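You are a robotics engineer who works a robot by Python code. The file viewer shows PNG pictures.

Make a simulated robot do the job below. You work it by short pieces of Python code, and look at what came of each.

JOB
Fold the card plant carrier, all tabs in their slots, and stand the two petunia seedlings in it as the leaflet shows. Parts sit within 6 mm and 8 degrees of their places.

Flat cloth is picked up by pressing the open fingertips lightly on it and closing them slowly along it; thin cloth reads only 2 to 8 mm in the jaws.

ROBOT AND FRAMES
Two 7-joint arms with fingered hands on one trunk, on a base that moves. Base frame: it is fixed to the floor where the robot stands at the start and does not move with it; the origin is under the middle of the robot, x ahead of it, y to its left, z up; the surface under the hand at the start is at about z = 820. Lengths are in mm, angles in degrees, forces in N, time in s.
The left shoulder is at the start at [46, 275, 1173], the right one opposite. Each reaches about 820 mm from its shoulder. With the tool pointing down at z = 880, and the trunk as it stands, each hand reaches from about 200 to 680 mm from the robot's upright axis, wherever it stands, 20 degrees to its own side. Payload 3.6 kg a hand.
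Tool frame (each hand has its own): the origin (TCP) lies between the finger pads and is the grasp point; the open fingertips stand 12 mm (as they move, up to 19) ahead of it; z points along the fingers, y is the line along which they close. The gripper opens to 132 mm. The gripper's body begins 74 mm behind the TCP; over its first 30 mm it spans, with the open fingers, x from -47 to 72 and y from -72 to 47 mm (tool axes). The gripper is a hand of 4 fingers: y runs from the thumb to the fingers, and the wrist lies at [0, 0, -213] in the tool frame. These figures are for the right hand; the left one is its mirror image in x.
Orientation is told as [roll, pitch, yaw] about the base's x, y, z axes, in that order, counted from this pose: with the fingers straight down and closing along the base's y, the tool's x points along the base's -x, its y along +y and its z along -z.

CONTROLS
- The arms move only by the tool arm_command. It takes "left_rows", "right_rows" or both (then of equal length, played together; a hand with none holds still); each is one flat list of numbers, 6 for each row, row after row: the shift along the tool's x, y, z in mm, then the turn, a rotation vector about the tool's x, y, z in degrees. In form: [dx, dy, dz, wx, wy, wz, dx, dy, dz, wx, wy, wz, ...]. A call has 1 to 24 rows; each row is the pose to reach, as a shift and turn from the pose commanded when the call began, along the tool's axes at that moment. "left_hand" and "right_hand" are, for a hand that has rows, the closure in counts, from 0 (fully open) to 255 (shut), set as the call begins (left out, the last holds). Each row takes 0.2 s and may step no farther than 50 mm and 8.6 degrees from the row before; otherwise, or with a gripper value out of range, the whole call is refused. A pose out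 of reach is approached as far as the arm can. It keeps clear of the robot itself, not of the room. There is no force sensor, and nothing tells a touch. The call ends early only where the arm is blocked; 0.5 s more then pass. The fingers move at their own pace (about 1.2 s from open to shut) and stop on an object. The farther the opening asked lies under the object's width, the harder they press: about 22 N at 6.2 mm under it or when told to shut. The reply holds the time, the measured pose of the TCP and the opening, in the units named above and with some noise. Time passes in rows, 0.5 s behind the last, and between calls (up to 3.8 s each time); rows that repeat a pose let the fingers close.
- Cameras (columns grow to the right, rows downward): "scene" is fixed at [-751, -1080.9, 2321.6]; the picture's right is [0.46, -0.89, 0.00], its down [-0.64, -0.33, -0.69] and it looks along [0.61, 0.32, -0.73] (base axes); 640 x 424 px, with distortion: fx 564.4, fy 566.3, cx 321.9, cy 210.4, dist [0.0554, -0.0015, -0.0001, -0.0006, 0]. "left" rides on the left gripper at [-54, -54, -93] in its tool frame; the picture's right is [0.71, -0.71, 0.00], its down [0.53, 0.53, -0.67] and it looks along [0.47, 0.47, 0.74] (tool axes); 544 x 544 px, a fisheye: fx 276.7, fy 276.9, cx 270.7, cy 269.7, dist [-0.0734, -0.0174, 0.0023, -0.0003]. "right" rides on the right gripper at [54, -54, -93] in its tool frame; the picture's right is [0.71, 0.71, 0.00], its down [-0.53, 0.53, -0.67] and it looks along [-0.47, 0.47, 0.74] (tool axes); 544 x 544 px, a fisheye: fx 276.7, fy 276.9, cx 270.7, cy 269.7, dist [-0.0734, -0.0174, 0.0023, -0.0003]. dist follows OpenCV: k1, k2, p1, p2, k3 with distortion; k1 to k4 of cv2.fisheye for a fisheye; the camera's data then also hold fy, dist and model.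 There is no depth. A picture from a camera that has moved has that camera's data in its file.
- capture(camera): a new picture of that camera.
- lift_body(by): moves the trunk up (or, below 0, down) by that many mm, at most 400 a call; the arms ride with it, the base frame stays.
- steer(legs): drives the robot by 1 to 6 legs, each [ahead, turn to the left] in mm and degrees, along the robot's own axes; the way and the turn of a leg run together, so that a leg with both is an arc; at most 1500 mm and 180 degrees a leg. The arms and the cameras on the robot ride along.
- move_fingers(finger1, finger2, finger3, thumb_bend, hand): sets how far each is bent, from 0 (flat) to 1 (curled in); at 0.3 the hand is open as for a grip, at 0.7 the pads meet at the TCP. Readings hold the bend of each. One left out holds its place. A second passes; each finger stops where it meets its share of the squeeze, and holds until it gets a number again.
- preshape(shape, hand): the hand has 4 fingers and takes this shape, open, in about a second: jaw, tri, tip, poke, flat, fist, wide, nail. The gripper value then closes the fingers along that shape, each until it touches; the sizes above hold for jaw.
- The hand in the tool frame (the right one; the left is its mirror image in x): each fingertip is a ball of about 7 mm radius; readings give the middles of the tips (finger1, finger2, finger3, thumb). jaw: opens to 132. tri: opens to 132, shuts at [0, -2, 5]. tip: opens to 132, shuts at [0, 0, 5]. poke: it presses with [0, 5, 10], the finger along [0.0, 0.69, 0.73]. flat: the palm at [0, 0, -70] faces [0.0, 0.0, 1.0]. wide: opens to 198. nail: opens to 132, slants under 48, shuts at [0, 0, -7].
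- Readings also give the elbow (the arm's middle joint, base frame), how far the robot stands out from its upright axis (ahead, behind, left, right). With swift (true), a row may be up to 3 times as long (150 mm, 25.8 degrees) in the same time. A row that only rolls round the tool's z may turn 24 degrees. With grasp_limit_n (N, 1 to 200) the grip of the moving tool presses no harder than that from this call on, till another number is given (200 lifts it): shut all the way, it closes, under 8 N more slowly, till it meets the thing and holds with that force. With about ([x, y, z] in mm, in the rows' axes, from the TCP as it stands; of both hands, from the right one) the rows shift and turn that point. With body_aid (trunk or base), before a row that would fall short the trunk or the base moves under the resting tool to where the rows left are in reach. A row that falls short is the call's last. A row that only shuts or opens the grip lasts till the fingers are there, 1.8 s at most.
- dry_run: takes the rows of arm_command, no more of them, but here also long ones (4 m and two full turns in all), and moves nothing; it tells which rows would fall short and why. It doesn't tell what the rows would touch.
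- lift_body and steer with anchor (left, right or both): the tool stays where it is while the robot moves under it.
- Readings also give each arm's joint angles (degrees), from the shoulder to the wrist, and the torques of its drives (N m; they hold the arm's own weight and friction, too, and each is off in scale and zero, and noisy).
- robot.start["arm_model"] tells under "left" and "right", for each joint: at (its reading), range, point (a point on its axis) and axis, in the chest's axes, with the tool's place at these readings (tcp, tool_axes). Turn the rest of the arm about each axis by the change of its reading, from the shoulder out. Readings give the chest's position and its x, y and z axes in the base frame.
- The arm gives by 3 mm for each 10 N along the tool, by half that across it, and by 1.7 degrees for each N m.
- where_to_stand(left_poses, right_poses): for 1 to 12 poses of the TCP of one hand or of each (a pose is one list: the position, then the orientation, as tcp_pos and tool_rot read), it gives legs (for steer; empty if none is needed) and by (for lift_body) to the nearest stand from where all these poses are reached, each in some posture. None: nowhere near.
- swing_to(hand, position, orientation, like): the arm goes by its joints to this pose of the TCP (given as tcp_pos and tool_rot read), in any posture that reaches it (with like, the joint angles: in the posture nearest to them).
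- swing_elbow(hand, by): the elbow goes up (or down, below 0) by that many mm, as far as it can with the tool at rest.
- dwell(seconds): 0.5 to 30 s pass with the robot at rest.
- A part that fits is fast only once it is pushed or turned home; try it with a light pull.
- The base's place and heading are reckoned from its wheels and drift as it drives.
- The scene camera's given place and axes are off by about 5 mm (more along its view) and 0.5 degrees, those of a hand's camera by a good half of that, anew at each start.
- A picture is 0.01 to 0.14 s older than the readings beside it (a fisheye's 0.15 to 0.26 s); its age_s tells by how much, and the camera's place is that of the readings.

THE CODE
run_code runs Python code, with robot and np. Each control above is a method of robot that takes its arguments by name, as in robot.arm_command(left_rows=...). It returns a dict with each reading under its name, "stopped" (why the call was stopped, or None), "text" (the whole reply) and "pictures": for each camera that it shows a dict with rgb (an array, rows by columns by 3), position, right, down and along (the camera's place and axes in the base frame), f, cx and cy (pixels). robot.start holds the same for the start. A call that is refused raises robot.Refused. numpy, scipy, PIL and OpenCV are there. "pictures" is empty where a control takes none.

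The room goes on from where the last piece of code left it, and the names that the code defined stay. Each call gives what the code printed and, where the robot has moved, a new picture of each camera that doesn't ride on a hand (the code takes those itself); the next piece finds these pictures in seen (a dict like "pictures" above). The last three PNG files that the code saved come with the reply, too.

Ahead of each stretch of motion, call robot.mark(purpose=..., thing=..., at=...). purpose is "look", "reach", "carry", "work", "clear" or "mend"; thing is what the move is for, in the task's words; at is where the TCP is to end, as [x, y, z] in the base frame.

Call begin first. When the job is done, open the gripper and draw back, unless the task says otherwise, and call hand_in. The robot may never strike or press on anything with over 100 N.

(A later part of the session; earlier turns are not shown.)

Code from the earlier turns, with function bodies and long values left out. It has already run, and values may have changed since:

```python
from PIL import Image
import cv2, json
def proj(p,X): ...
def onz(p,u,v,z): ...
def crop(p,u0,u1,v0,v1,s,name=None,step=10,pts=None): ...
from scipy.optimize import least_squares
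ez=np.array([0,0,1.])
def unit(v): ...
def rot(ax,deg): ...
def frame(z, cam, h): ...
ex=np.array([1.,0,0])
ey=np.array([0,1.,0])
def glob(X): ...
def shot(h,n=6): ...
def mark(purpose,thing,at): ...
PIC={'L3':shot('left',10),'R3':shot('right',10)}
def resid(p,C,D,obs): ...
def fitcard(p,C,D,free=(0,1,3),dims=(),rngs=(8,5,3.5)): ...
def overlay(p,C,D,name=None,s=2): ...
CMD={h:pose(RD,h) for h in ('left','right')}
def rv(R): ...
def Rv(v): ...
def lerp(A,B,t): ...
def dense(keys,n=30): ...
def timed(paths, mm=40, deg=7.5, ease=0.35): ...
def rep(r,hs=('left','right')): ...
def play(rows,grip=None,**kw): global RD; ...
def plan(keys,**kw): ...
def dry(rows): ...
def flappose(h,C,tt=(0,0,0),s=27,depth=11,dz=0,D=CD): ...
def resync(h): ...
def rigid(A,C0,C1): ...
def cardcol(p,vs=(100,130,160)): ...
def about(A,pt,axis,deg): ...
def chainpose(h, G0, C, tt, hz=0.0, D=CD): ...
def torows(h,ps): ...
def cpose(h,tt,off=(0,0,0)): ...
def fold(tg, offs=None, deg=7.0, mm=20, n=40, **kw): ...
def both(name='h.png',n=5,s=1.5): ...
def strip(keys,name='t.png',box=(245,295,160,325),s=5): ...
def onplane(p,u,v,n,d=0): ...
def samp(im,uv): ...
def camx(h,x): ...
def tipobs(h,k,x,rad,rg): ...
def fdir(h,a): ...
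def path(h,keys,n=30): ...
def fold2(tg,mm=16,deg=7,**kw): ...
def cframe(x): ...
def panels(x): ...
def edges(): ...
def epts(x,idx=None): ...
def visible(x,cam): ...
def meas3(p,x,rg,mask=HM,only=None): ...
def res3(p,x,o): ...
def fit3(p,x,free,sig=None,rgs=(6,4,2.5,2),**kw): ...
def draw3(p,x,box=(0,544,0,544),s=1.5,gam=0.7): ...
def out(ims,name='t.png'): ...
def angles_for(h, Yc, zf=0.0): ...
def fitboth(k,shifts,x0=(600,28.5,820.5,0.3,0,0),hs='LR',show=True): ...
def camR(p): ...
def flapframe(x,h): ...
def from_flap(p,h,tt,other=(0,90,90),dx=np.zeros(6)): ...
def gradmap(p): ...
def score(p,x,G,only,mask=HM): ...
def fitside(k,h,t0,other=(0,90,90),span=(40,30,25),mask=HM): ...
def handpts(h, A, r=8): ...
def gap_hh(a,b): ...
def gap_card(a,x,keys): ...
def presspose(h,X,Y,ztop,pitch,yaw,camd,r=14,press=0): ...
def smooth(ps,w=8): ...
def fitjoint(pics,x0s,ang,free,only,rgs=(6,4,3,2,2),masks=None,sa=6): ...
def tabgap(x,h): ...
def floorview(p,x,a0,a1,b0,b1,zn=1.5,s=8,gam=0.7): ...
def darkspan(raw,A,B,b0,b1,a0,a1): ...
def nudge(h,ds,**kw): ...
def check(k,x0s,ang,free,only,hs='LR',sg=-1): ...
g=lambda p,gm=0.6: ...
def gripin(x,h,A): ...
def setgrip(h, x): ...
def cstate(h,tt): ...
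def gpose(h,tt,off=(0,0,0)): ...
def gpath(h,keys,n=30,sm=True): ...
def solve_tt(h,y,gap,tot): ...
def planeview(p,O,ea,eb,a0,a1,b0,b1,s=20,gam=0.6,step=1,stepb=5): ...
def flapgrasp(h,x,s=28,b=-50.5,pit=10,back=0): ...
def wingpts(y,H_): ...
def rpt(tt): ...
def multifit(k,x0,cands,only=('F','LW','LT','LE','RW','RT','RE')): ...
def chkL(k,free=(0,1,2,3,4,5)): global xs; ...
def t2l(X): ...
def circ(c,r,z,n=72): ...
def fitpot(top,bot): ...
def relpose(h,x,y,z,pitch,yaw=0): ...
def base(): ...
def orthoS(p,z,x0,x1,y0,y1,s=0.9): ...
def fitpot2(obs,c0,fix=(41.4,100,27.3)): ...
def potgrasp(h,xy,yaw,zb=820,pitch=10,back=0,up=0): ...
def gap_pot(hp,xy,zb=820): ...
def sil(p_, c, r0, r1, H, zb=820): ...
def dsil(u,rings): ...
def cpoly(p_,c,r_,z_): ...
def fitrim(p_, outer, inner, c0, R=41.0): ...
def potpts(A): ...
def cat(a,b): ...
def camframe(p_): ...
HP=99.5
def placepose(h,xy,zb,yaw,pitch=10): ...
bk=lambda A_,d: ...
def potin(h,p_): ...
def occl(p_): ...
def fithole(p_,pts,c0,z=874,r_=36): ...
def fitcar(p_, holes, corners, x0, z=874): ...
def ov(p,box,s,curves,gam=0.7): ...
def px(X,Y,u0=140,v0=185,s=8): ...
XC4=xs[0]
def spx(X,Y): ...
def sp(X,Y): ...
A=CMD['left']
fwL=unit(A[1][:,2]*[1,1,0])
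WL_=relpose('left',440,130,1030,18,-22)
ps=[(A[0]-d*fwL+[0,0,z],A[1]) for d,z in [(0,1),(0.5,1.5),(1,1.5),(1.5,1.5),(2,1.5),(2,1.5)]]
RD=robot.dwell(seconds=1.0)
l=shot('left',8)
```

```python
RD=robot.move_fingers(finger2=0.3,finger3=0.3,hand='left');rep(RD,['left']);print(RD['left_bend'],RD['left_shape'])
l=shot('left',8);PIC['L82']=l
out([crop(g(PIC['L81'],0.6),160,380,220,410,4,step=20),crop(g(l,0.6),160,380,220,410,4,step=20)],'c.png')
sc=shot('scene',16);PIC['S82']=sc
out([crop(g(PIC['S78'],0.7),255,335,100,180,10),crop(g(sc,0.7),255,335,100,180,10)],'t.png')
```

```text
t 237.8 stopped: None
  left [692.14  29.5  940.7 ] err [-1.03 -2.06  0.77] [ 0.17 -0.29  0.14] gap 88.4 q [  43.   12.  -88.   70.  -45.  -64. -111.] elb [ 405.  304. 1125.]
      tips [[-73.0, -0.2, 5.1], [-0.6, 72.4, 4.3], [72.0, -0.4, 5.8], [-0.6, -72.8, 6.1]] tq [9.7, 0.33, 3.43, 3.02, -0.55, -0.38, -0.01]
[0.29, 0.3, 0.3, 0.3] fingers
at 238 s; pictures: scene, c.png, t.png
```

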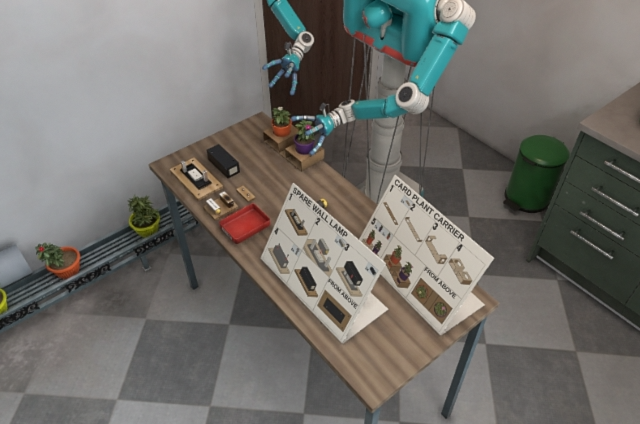

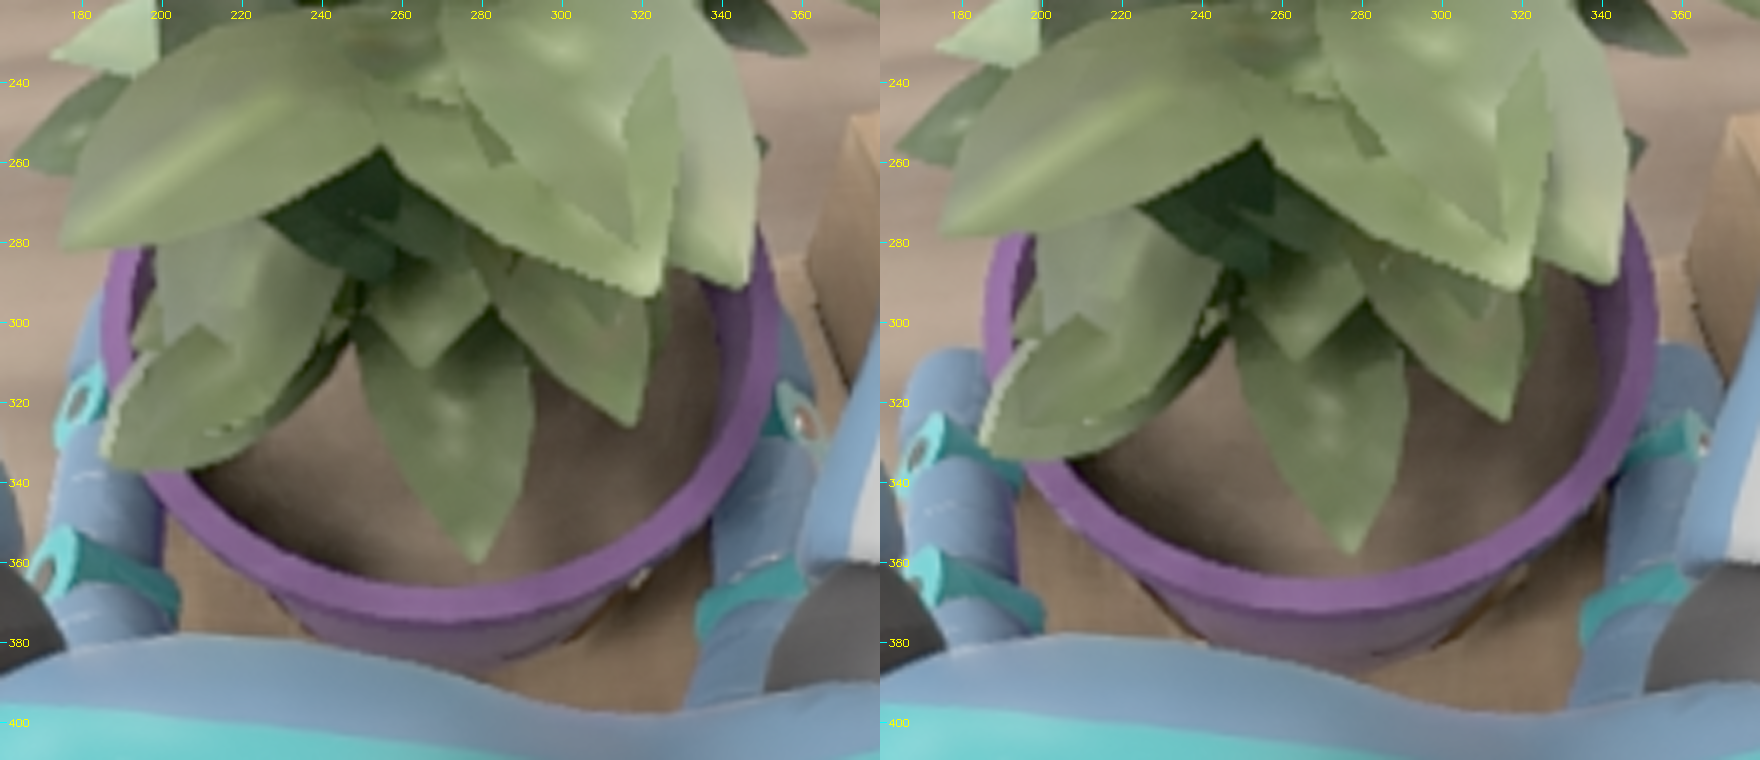

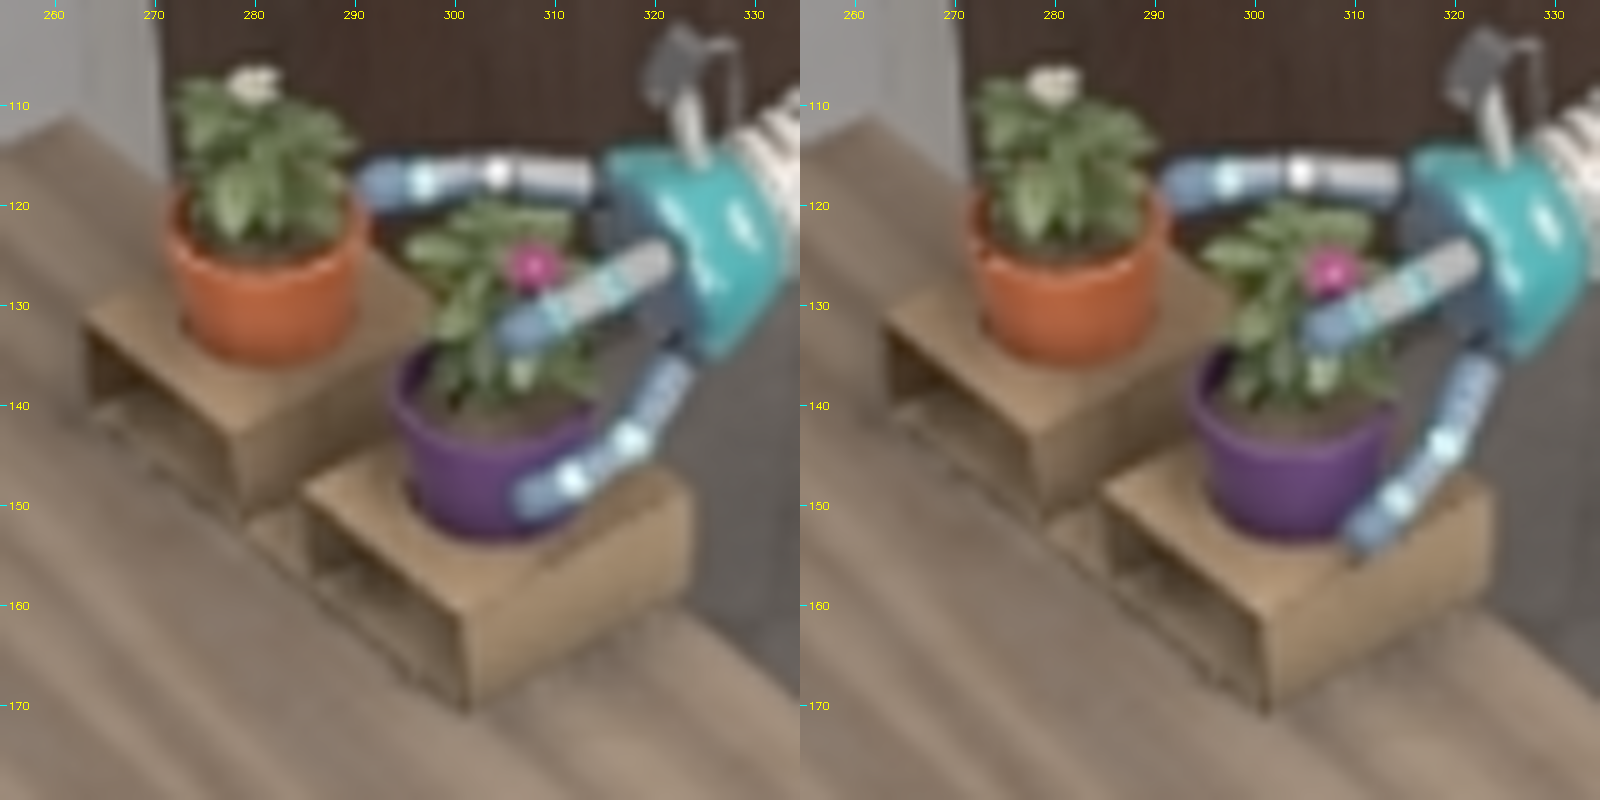

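```python
A=CMD['left']
WL_=(np.array([568.,58.,1015.]),frame(rot(ez,-26)@rot(ey,12)@ex,ez,'left'))
kl=[A,(A[0]-40*fwL+[0,1.5,4],A[1]),(A[0]-78*fwL+[0,1.5,16],A[1]),WL_]
rows=timed({'left':smooth(dense(kl,20),8)},mm=30,deg=7,ease=0.3);print(len(rows['left']));dry(rows)
for a in rows['left']:
    ha=handpts('left',a,73);hb=handpts('right',CMD['right'],73)
    print(a[0].round(0),'hh',round(gap_hh(ha,hb)),'purple',gap_pot(ha,np.array([687.,31]),823),'card',round(gap_card(ha,XC4,['RT','LW','LT'])))
```

```text
8
every row is in reach
left fingertips at the last pose, as now bent (base frame): [[862.0, -192.0, 1065.0], [875.0, -209.0, 964.0], [956.0, -148.0, 964.0], [945.0, -130.0, 1064.0]]
[686.  33. 941.] hh 166 purple (np.float64(6.6), np.float64(-2.5)) card 7
[668.  37. 943.] hh 162 purple (np.float64(11.1), np.float64(-0.5)) card 9
[643.  42. 948.] hh 159 purple (np.float64(25.2), np.float64(8.1)) card 14
[619.  46. 958.] hh 156 purple (np.float64(41.2), np.float64(24.9)) card 30
[601.  50. 975.] hh 152 purple (np.float64(55.4), np.float64(43.3)) card 50
[584.  54. 995.] hh 153 purple (np.float64(69.4), np.float64(61.2)) card 72
[ 573.   57. 1009.] hh 157 purple (np.float64(81.4), np.float64(74.0)) card 88
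[ 568.   58. 1015.] hh 160 purple (np.float64(87.0), np.float64(77.4)) card 95
at 238 s; pictures: scene
```

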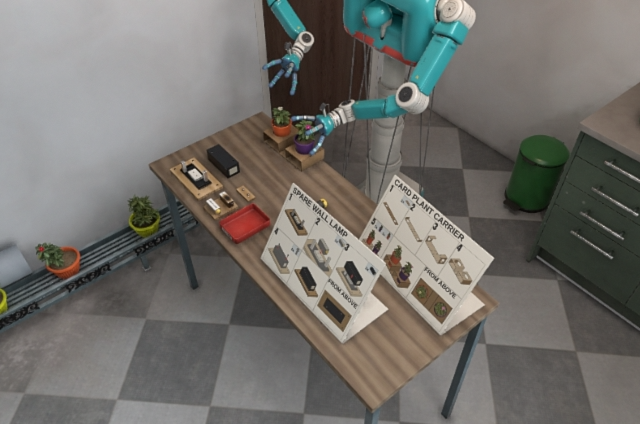

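```python
mark('clear','purple-potted petunia seedling',WL_[0])
play(rows)
l,r_=both('h.png',10,1.7);PIC['L83'],PIC['R83']=l,r_
sc=shot('scene',24);PIC['S83']=sc
out([crop(g(PIC['S82'],0.7),255,335,100,180,10),crop(g(sc,0.7),255,335,100,180,10)],'t.png')
```

```text
t 239.8 stopped: None
  left [ 566.7   57.  1014.3] err [-1.3 -1.  -0.7] [ 0.25 -0.23 -0.08] gap 88.3 q [  43.   35.  -95.  115.  -44.  -69. -124.] elb [ 396.  419. 1157.]
      tips [[-73.0, -0.2, 5.1], [-0.6, 72.4, 4.3], [72.0, -0.4, 5.8], [-0.6, -72.8, 6.1]] tq [7.86, 2.7, 3.81, 3.78, -0.61, -0.26, -0.03]
at 240 s; pictures: scene, h.png, t.png
```

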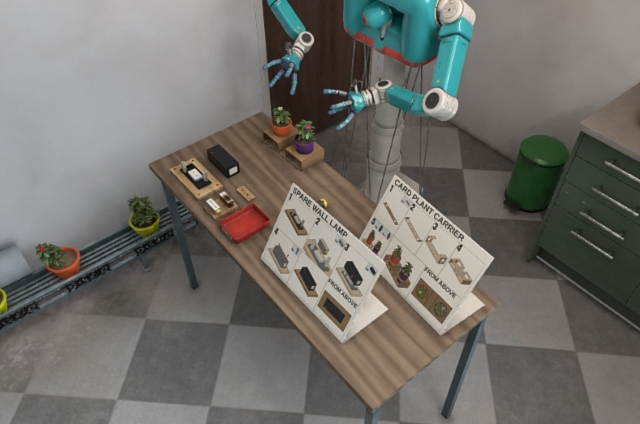

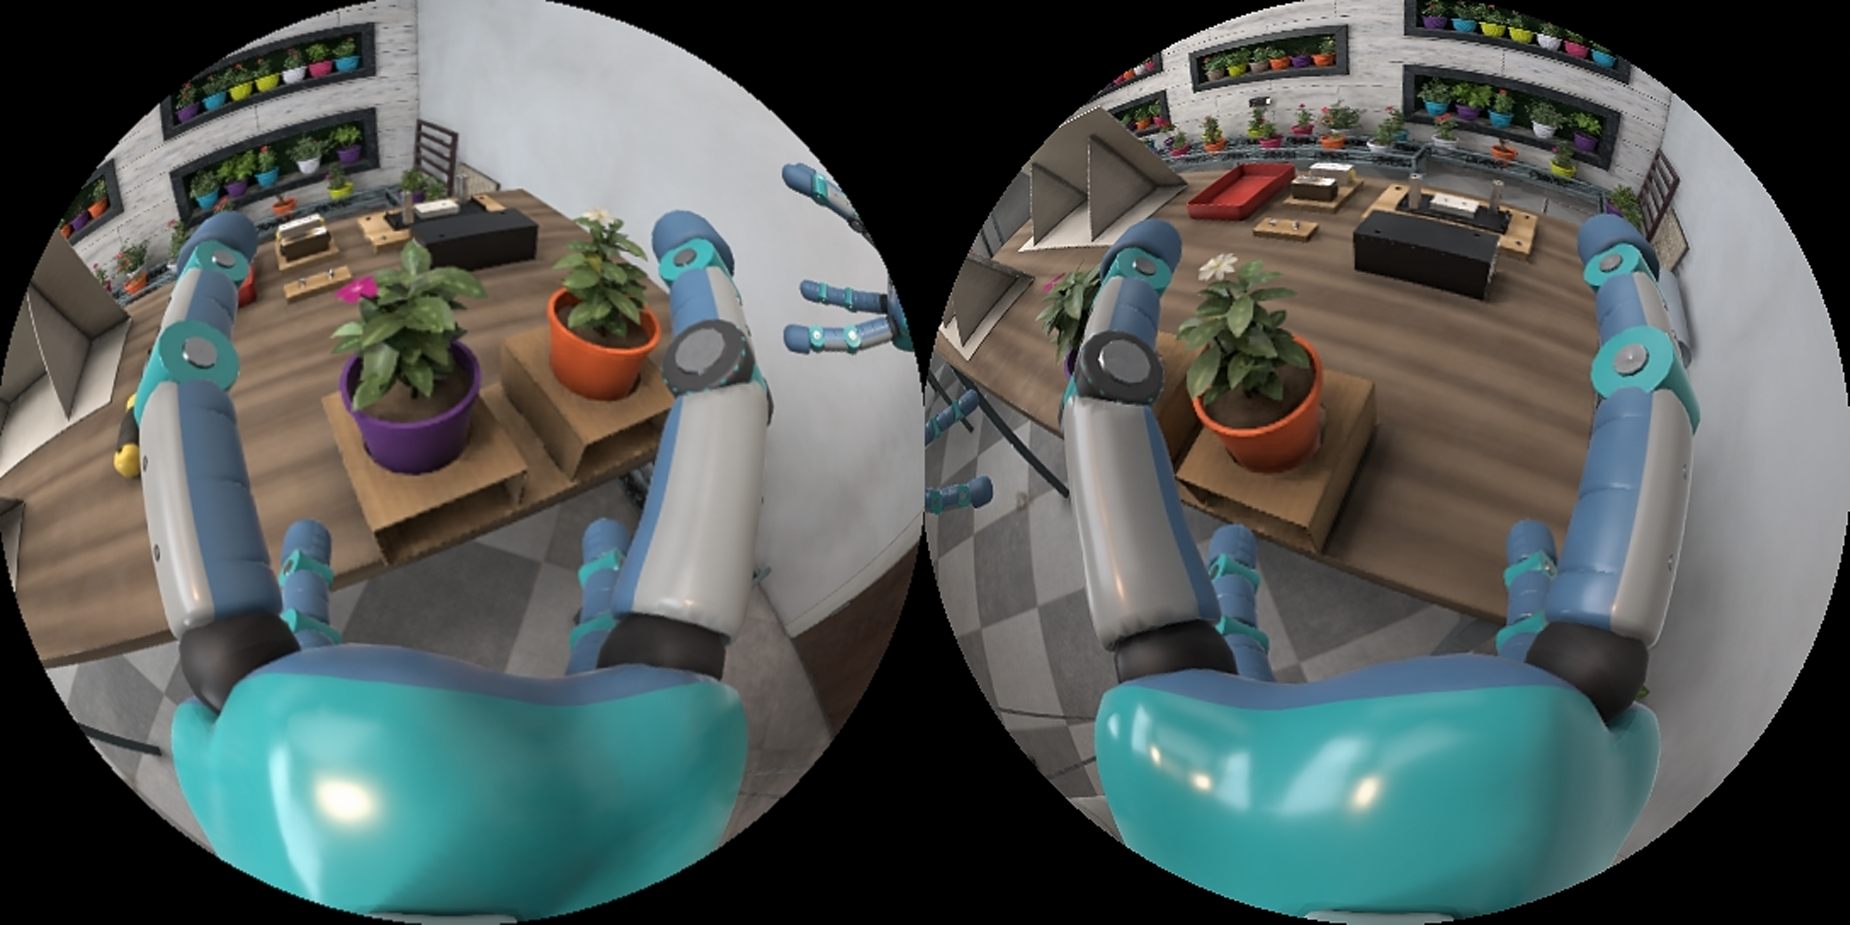

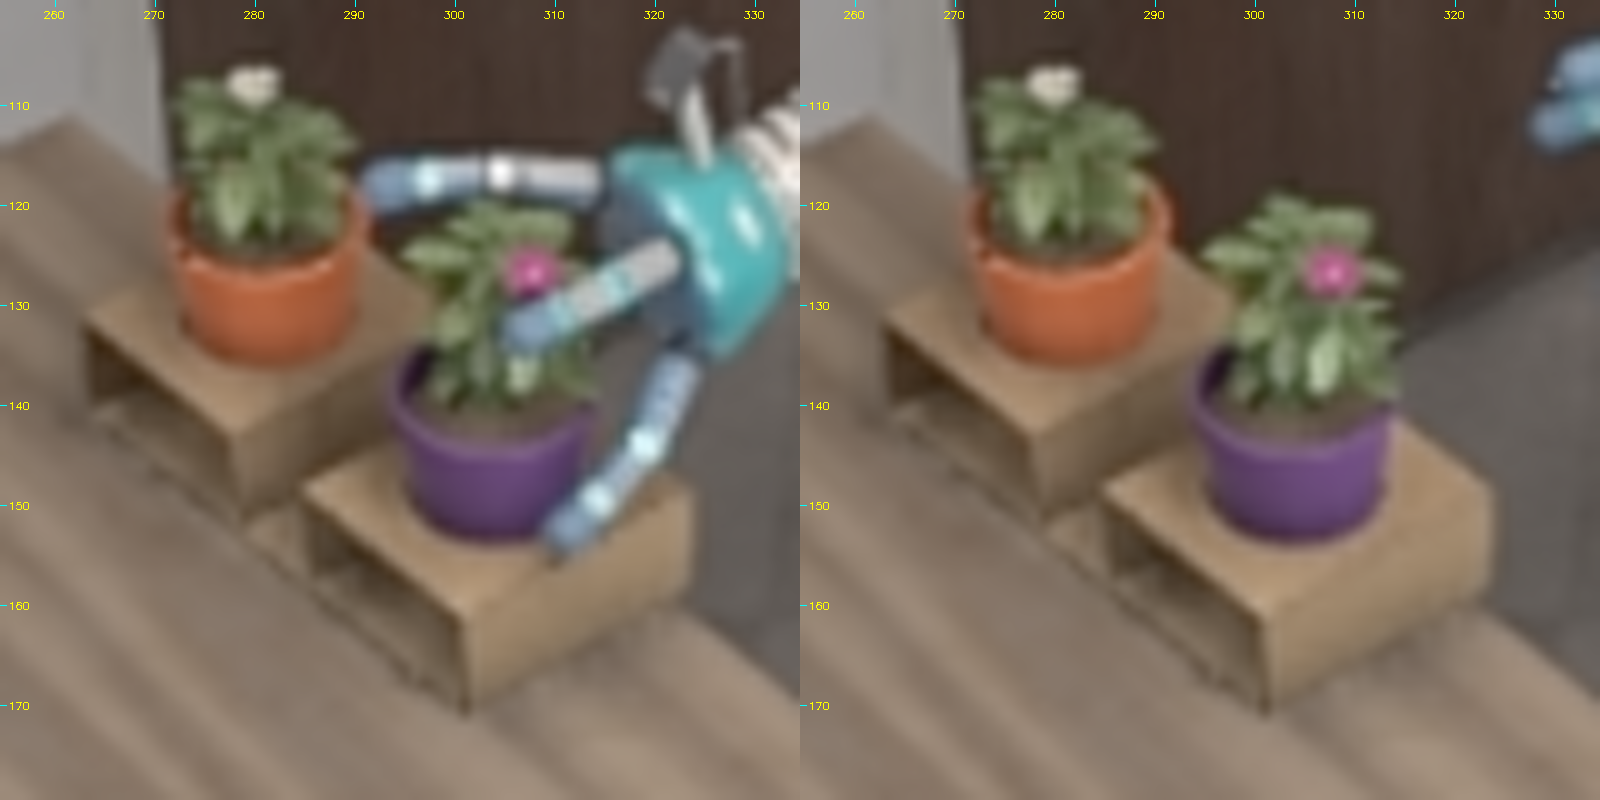

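```python
l=shot('left',24);PIC['L83']=l
x0=XC4.copy();x0[:2]+=[2.5,3]
xs=fitjoint([l],[x0[:6]],XC4[6:],[0,1,2,3,4,5],None,rgs=(5,4,3,2,2),masks=[occl(l)]);XC5=xs[0]
Image.fromarray(draw3(l,XC5,(180,405,150,345),7)).save('c.png')
crop(g(l,0.65),180,405,150,345,7,'t.png')
crop(g(sc,0.9),355,500,170,340,8,'h.png',step=20);
```

```text
[686.94 -44.45 823.19  -1.25  -0.59  -0.19  87.67  91.72  93.13  90.44  89.3   91.21] 111
med 0.13
at 240 s; pictures: c.png, t.png, h.png
```

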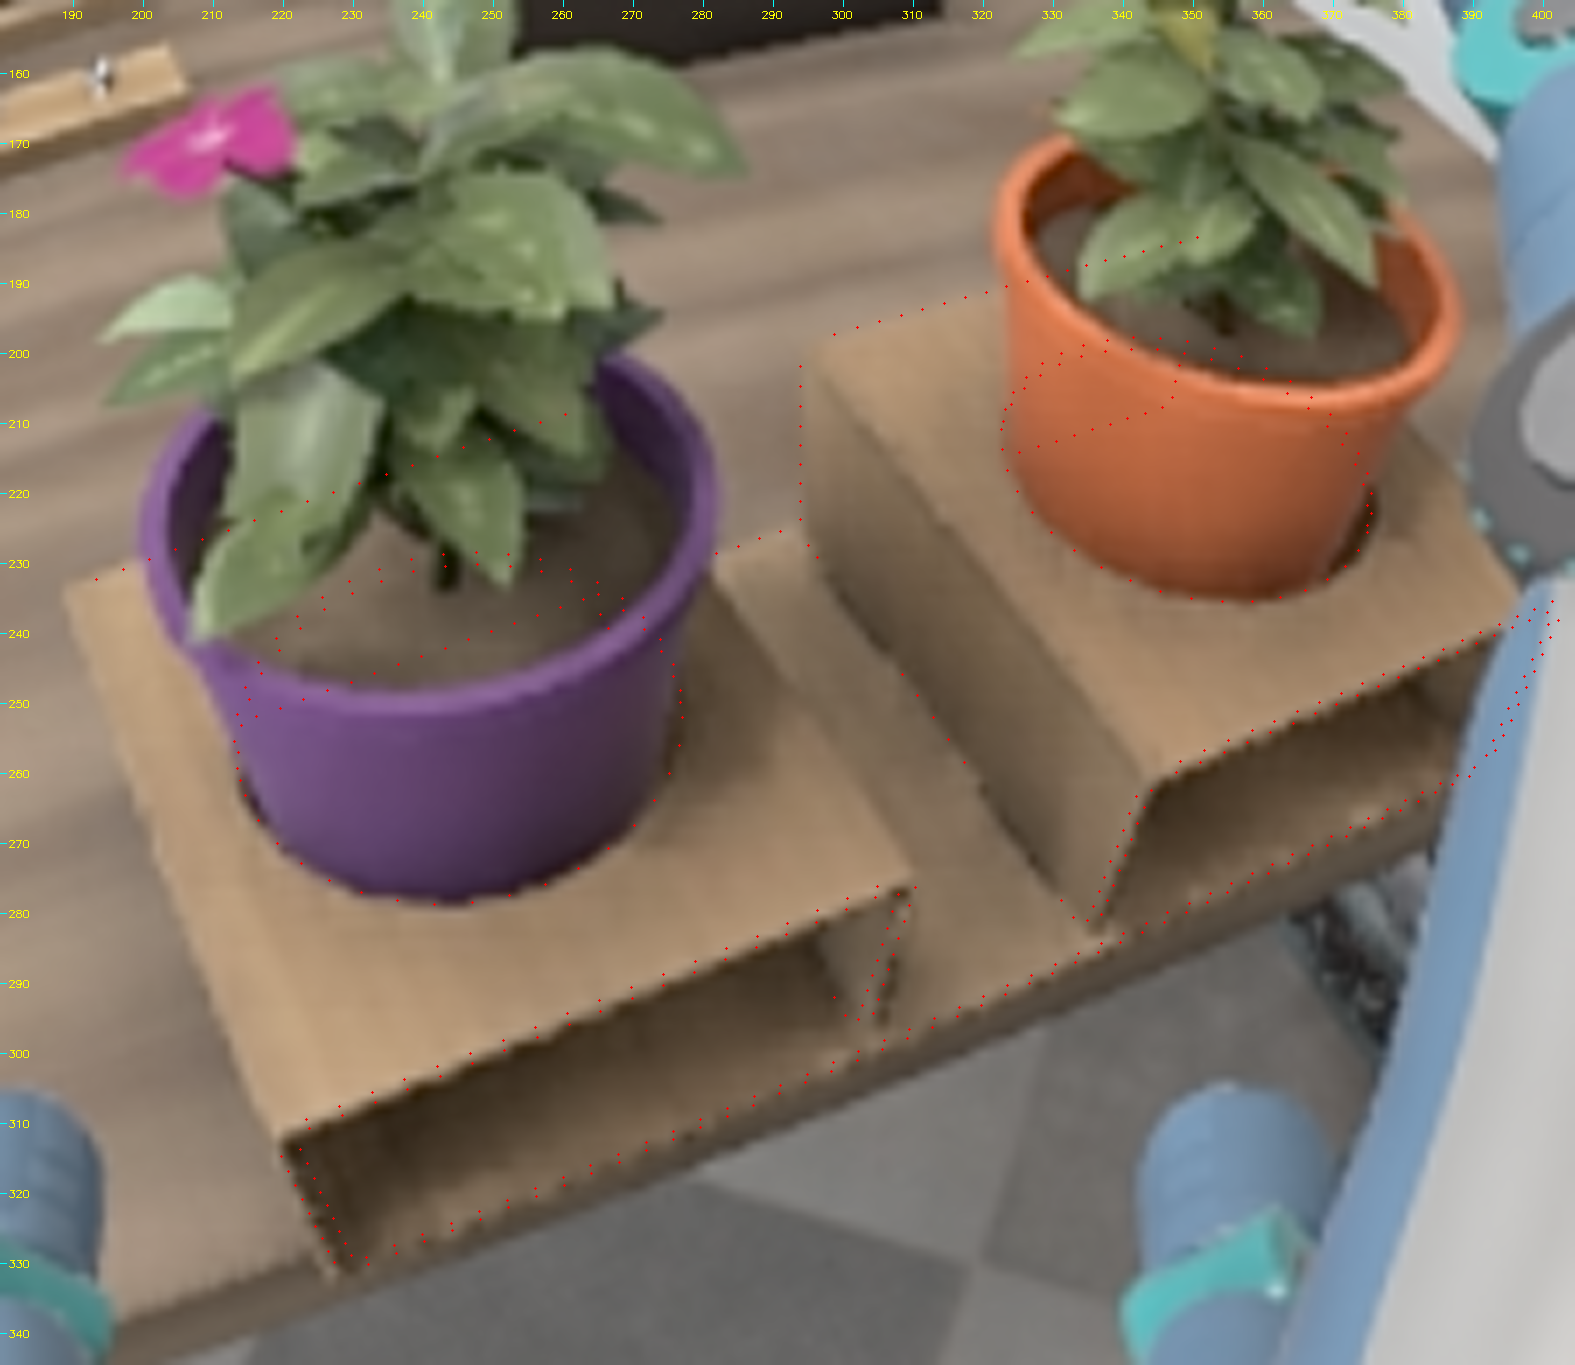

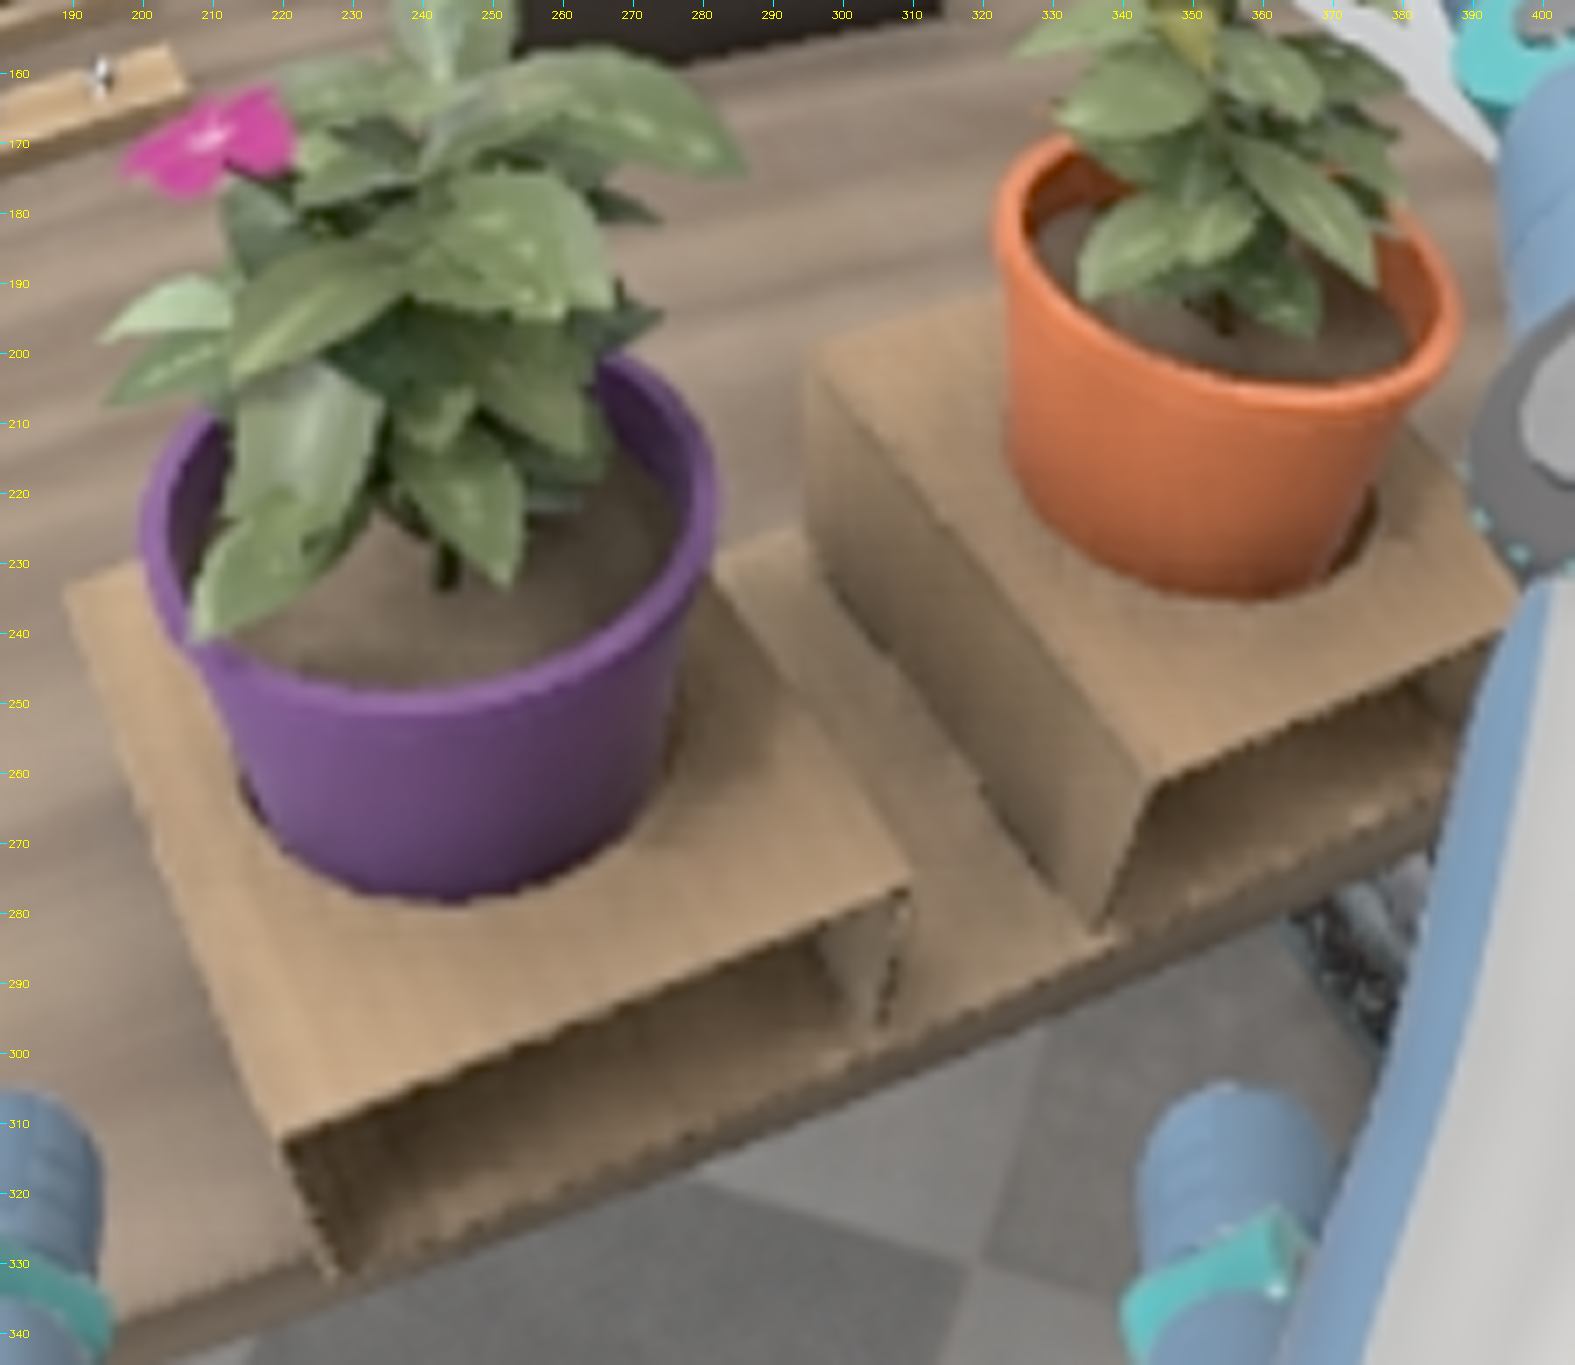

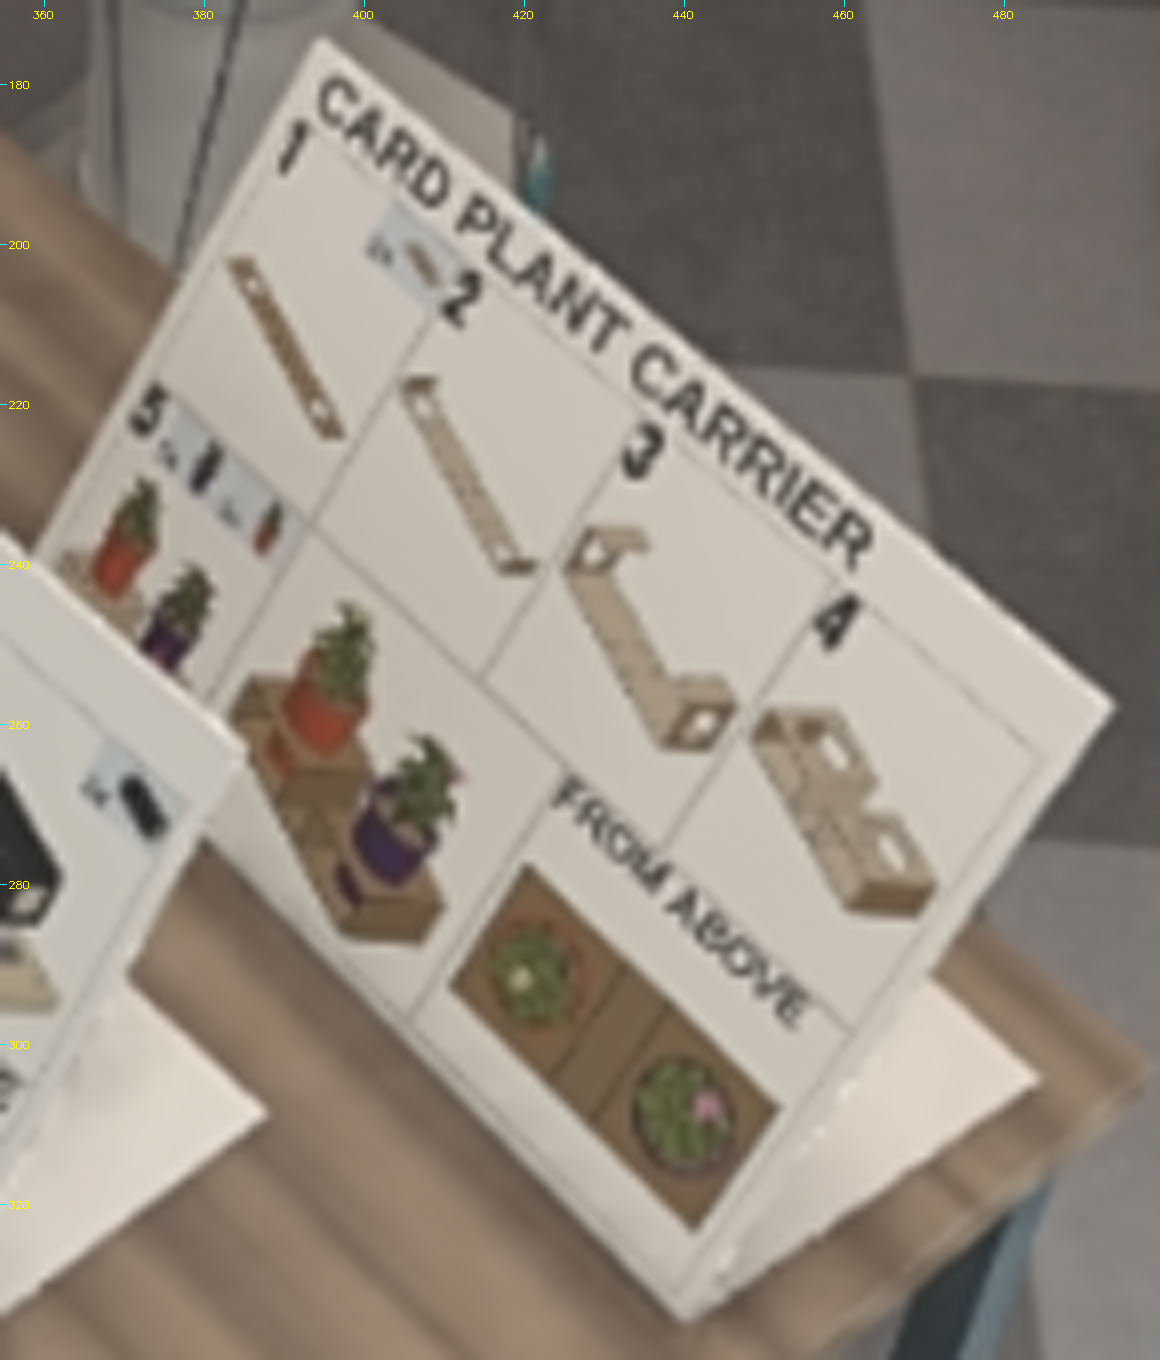

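```python
def q7(X,Y): return (180+X/7-0.5,150+Y/7-0.5)
oP=[q7(*q) for q in [(200,410),(155,465),(138,530),(150,605),(635,355),(690,405),(718,480),(714,560)]]
iP=[q7(*q) for q in [(290,675),(390,690),(480,682),(570,650),(650,595),(688,520),(168,530)]]
oO=[q7(*q) for q in [(1065,135),(1015,165),(992,220),(1000,275),(1430,235),(1460,300),(1452,355)]]
iO=[q7(*q) for q in [(1025,220),(1060,295),(1130,345),(1220,375),(1310,385),(1390,368),(1440,310)]]
rp=fitrim(l,oP,iP,[688,30,923]);ro=fitrim(l,oO,iO,[686,-112,923])
# pot walls' outlines, for the tilt
from scipy.spatial import ConvexHull
def fitwall(p_,top,pts):
    def f(q):
        ax=unit(np.r_[q,1.]);e1=unit(np.cross(ey,ax));e2=np.cross(ax,e1);th=np.linspace(0,2*np.pi,240)
        P_=np.vstack([top-ax*d+rr*(np.cos(th)[:,None]*e1+np.sin(th)[:,None]*e2) for d,rr in ((6,38.6),(HP,27.1))])
        uv=proj(p_,P_).astype(np.float32);H_=cv2.convexHull(uv)
        return [cv2.pointPolygonTest(H_,(float(u[0]),float(u[1])),True) for u in pts]+list(q*5)
    s=least_squares(f,[1e-3,1e-3],diff_step=0.3);return np.degrees(s.x).round(1),s.fun.round(1)
print('purple tilt',fitwall(l,rp,[q7(*q) for q in [(215,700),(240,765),(268,815),(686,640),(672,720),(660,775)]]))
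print('orange tilt',fitwall(l,ro,[q7(*q) for q in [(1006,310),(1006,380),(1008,440),(1395,440),(1365,500),(1335,555)]]))
Rq=rot(ez,XC5[3])
for nm,q,y in (('purple',rp,71.3),('orange',ro,-71.3)): print(nm,'rim in the carrier frame',Rq.T@(q-XC5[:3])-[0,y,0])
try: print(tabgap(XC5))
except Exception as e: print(e)
```

```text
[686.12  30.63 926.65] [ 0.1 -0.3  0.1 -0.4 -0.5 -0.1  0.6 -0.5 -0.2  0.1  0.   0.2 -0.2  0.4  0.7]
[ 683.87 -110.89  928.28] [ 0.2  0.2  0.  -1.4 -0.7 -0.1 -0.1  1.1 -0.2 -0.4  0.1  0.3  0.6  0.1]
purple tilt (array([ 1.6, -0.3]), array([ 0.3, -0.4,  0.1, -0. , -0.1,  0.1,  0.1, -0. ]))
orange tilt (array([0.2, 1.3]), array([ 0.2, -0.1,  0. ,  0. , -0.1,  0.1,  0. ,  0.1]))
purple rim in the carrier frame [ -2.45   3.74 103.46]
orange rim in the carrier frame [ -1.62   4.8  105.09]
tabgap() missing 1 required positional argument: 'h'
at 240 s; pictures: none, as the robot has not moved
```

```python
r_=shot('right',24);PIC['R83']=r_
xs=fitjoint([l,r_],[XC5[:6],XC4[:6]],[90,90,90,90,90,90],[0,1,2,3,4,5],None,rgs=(4,3,2,2),masks=[occl(l),occl(r_)])
print([tabgap(xs[0],h) for h in 'LR'])
out([draw3(r_,xs[1],(130,290,170,340),7)],'t.png')
def rimres(p_,x,c,R,outer,inner):
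    O,Rc=cframe(x);th=np.linspace(0,2*np.pi,720)
    ring=lambda r,dz: proj(p_,O+(np.stack([c[0]+r*np.cos(th),c[1]+r*np.sin(th),np.full_like(th,c[2]+dz)],1))@Rc.T).astype(np.float32)
    a=ring(R,-1.5);b=ring(R-4,0)
    return [cv2.pointPolygonTest(a,(float(u[0]),float(u[1])),True) for u in outer]+[cv2.pointPolygonTest(b,(float(u[0]),float(u[1])),True) for u in inner]
oR=[px(*q) for q in [(630,98),(690,132),(735,195),(754,270),(750,335),(143,410),(160,470),(200,520)]];iR=[px(*q) for q in [(230,498),(320,530),(410,536),(500,520),(600,472),(680,388),(718,300),(183,420)]]
print('pot moved in R picture?',np.abs(PIC['R76']['rgb'][190:280,155:240]-r_['rgb'][190:280,155:240]).mean())
s=least_squares(lambda q:rimres(l,xs[0],q[:3],q[3],oO,iO)+rimres(r_,xs[1],q[:3],q[3],oR,iR),[1,-69,101,41],diff_step=1e-3,x_scale=1);print('orange',s.x,'off',s.x[:2]-[0,-71.3],np.round(s.fun,1))
s2=least_squares(lambda q:rimres(l,xs[0],np.r_[q[:2],s.x[2]],q[2],oP,iP),[1,73,41],diff_step=1e-3);print('purple',s2.x,'off',s2.x[:2]-[0,71.3],np.round(s2.fun,1))
```

```text
[686.41 -44.78 824.4   -1.51  -1.1   -0.2   88.29  91.28  94.25  90.87  89.13  90.48] 115
[685.6  -42.58 821.61   0.05   0.02   0.1   88.29  91.28  94.25  90.87  89.13  90.48] 59
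med 0.12
[(np.float64(26.000282540078807), np.float64(1.2250773710492449)), (np.float64(-20.94137116405486), np.float64(0.4038062903774817))]
pot moved in R picture? 7.6323311546840955
orange [  0.08 -68.67 102.24  40.87] off [0.08 2.63] [ 0.2 -0.1 -0.2 -1.4 -0.3 -0.1 -0.3  1.   0.  -0.1  0.3  0.3  0.4  0.  -0.2 -0.3  0.4  0.3 -0.4  0.1 -0.4 -0.5 -0.4  0.4  0.2 -0.2 -0.4  0.1  0.3
  1. ]
purple [-0.31 73.06 41.28] off [-0.31  1.76] [-0.1 -0.5 -0.1 -0.3 -0.   0.2  0.6 -0.8  0.1  0.3  0.1  0.1 -0.5  0.2  0.6]
at 240 s; pictures: t.png
```

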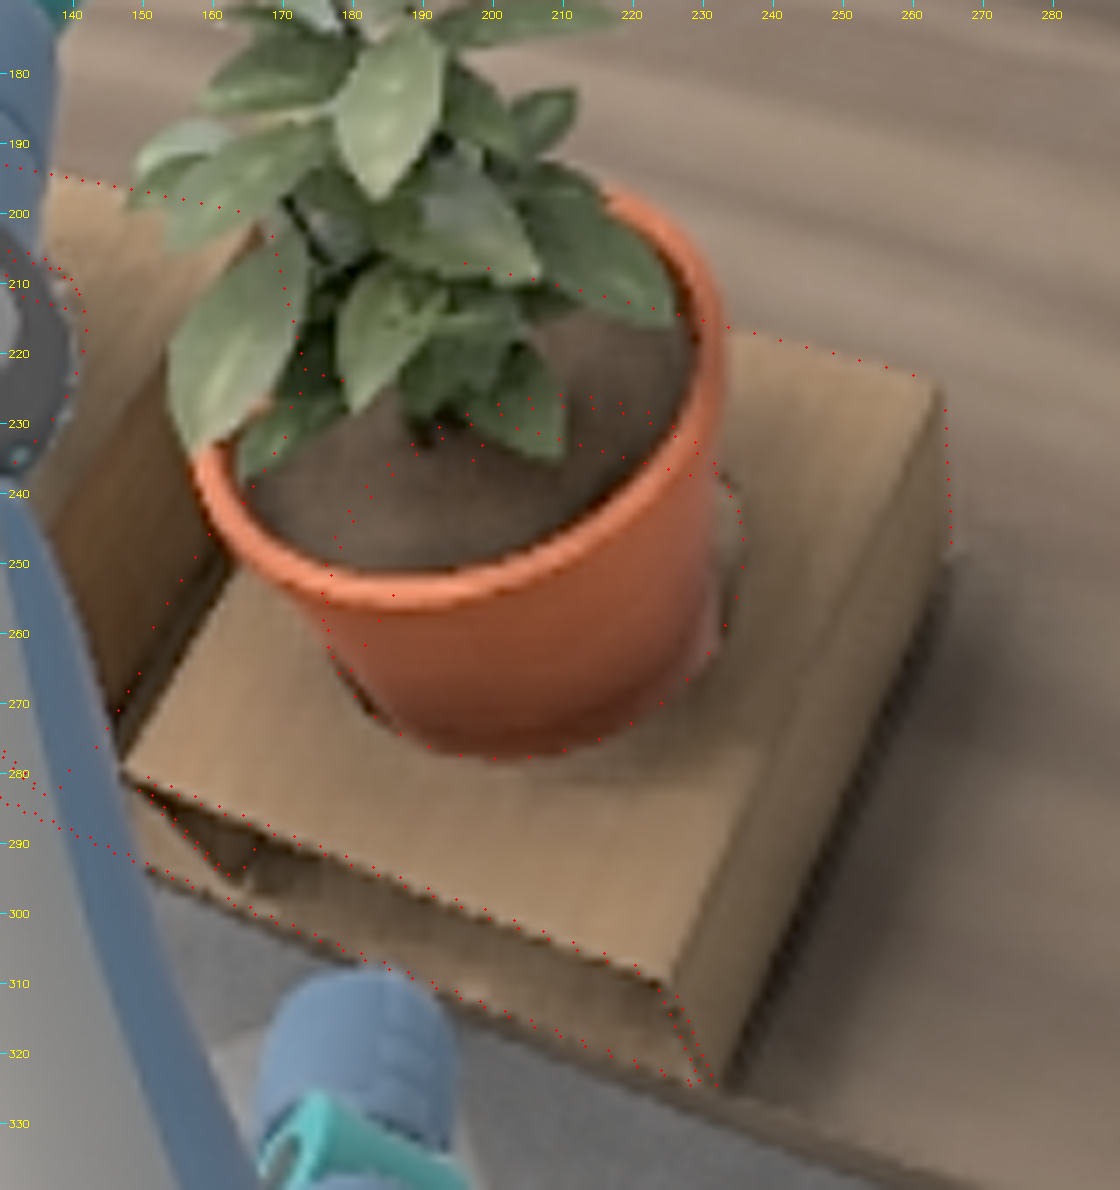

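```python
O,Rc=cframe(xs[0])
for nm,q in dict(left_wall_foot=(883,1027),right_wall_foot=(1098,930),right_far_foot=(806,545),floor_left_corner=(335,1278)).items():
    print(nm,Rc.T@(onz(l,*q7(*q),O[2]+1.0)-O))
a=crop(g(l,0.6),285,345,262,310,14,step=10);Image.fromarray(a).save('c.png')
s0=robot.start['pictures']['scene']
Image.fromarray(np.hstack([crop(dict(rgb=s0['rgb'].astype(float)),130,510,90,424,2.4,step=50),crop(sc,130,510,90,424,2.4,step=50)])).save('t.png')
out([crop(g(PIC['S76'],0.7),275,330,125,178,14),crop(g(sc,0.7),275,330,125,178,14)],'h.png')
```

```text
left_wall_foot [-55.32  22.12   1.62]
right_wall_foot [-54.63 -22.9    0.75]
right_far_foot [ 52.36 -19.5    0.44]
floor_left_corner [-60.14 123.87   3.59]
at 240 s; pictures: c.png, t.png, h.png
```

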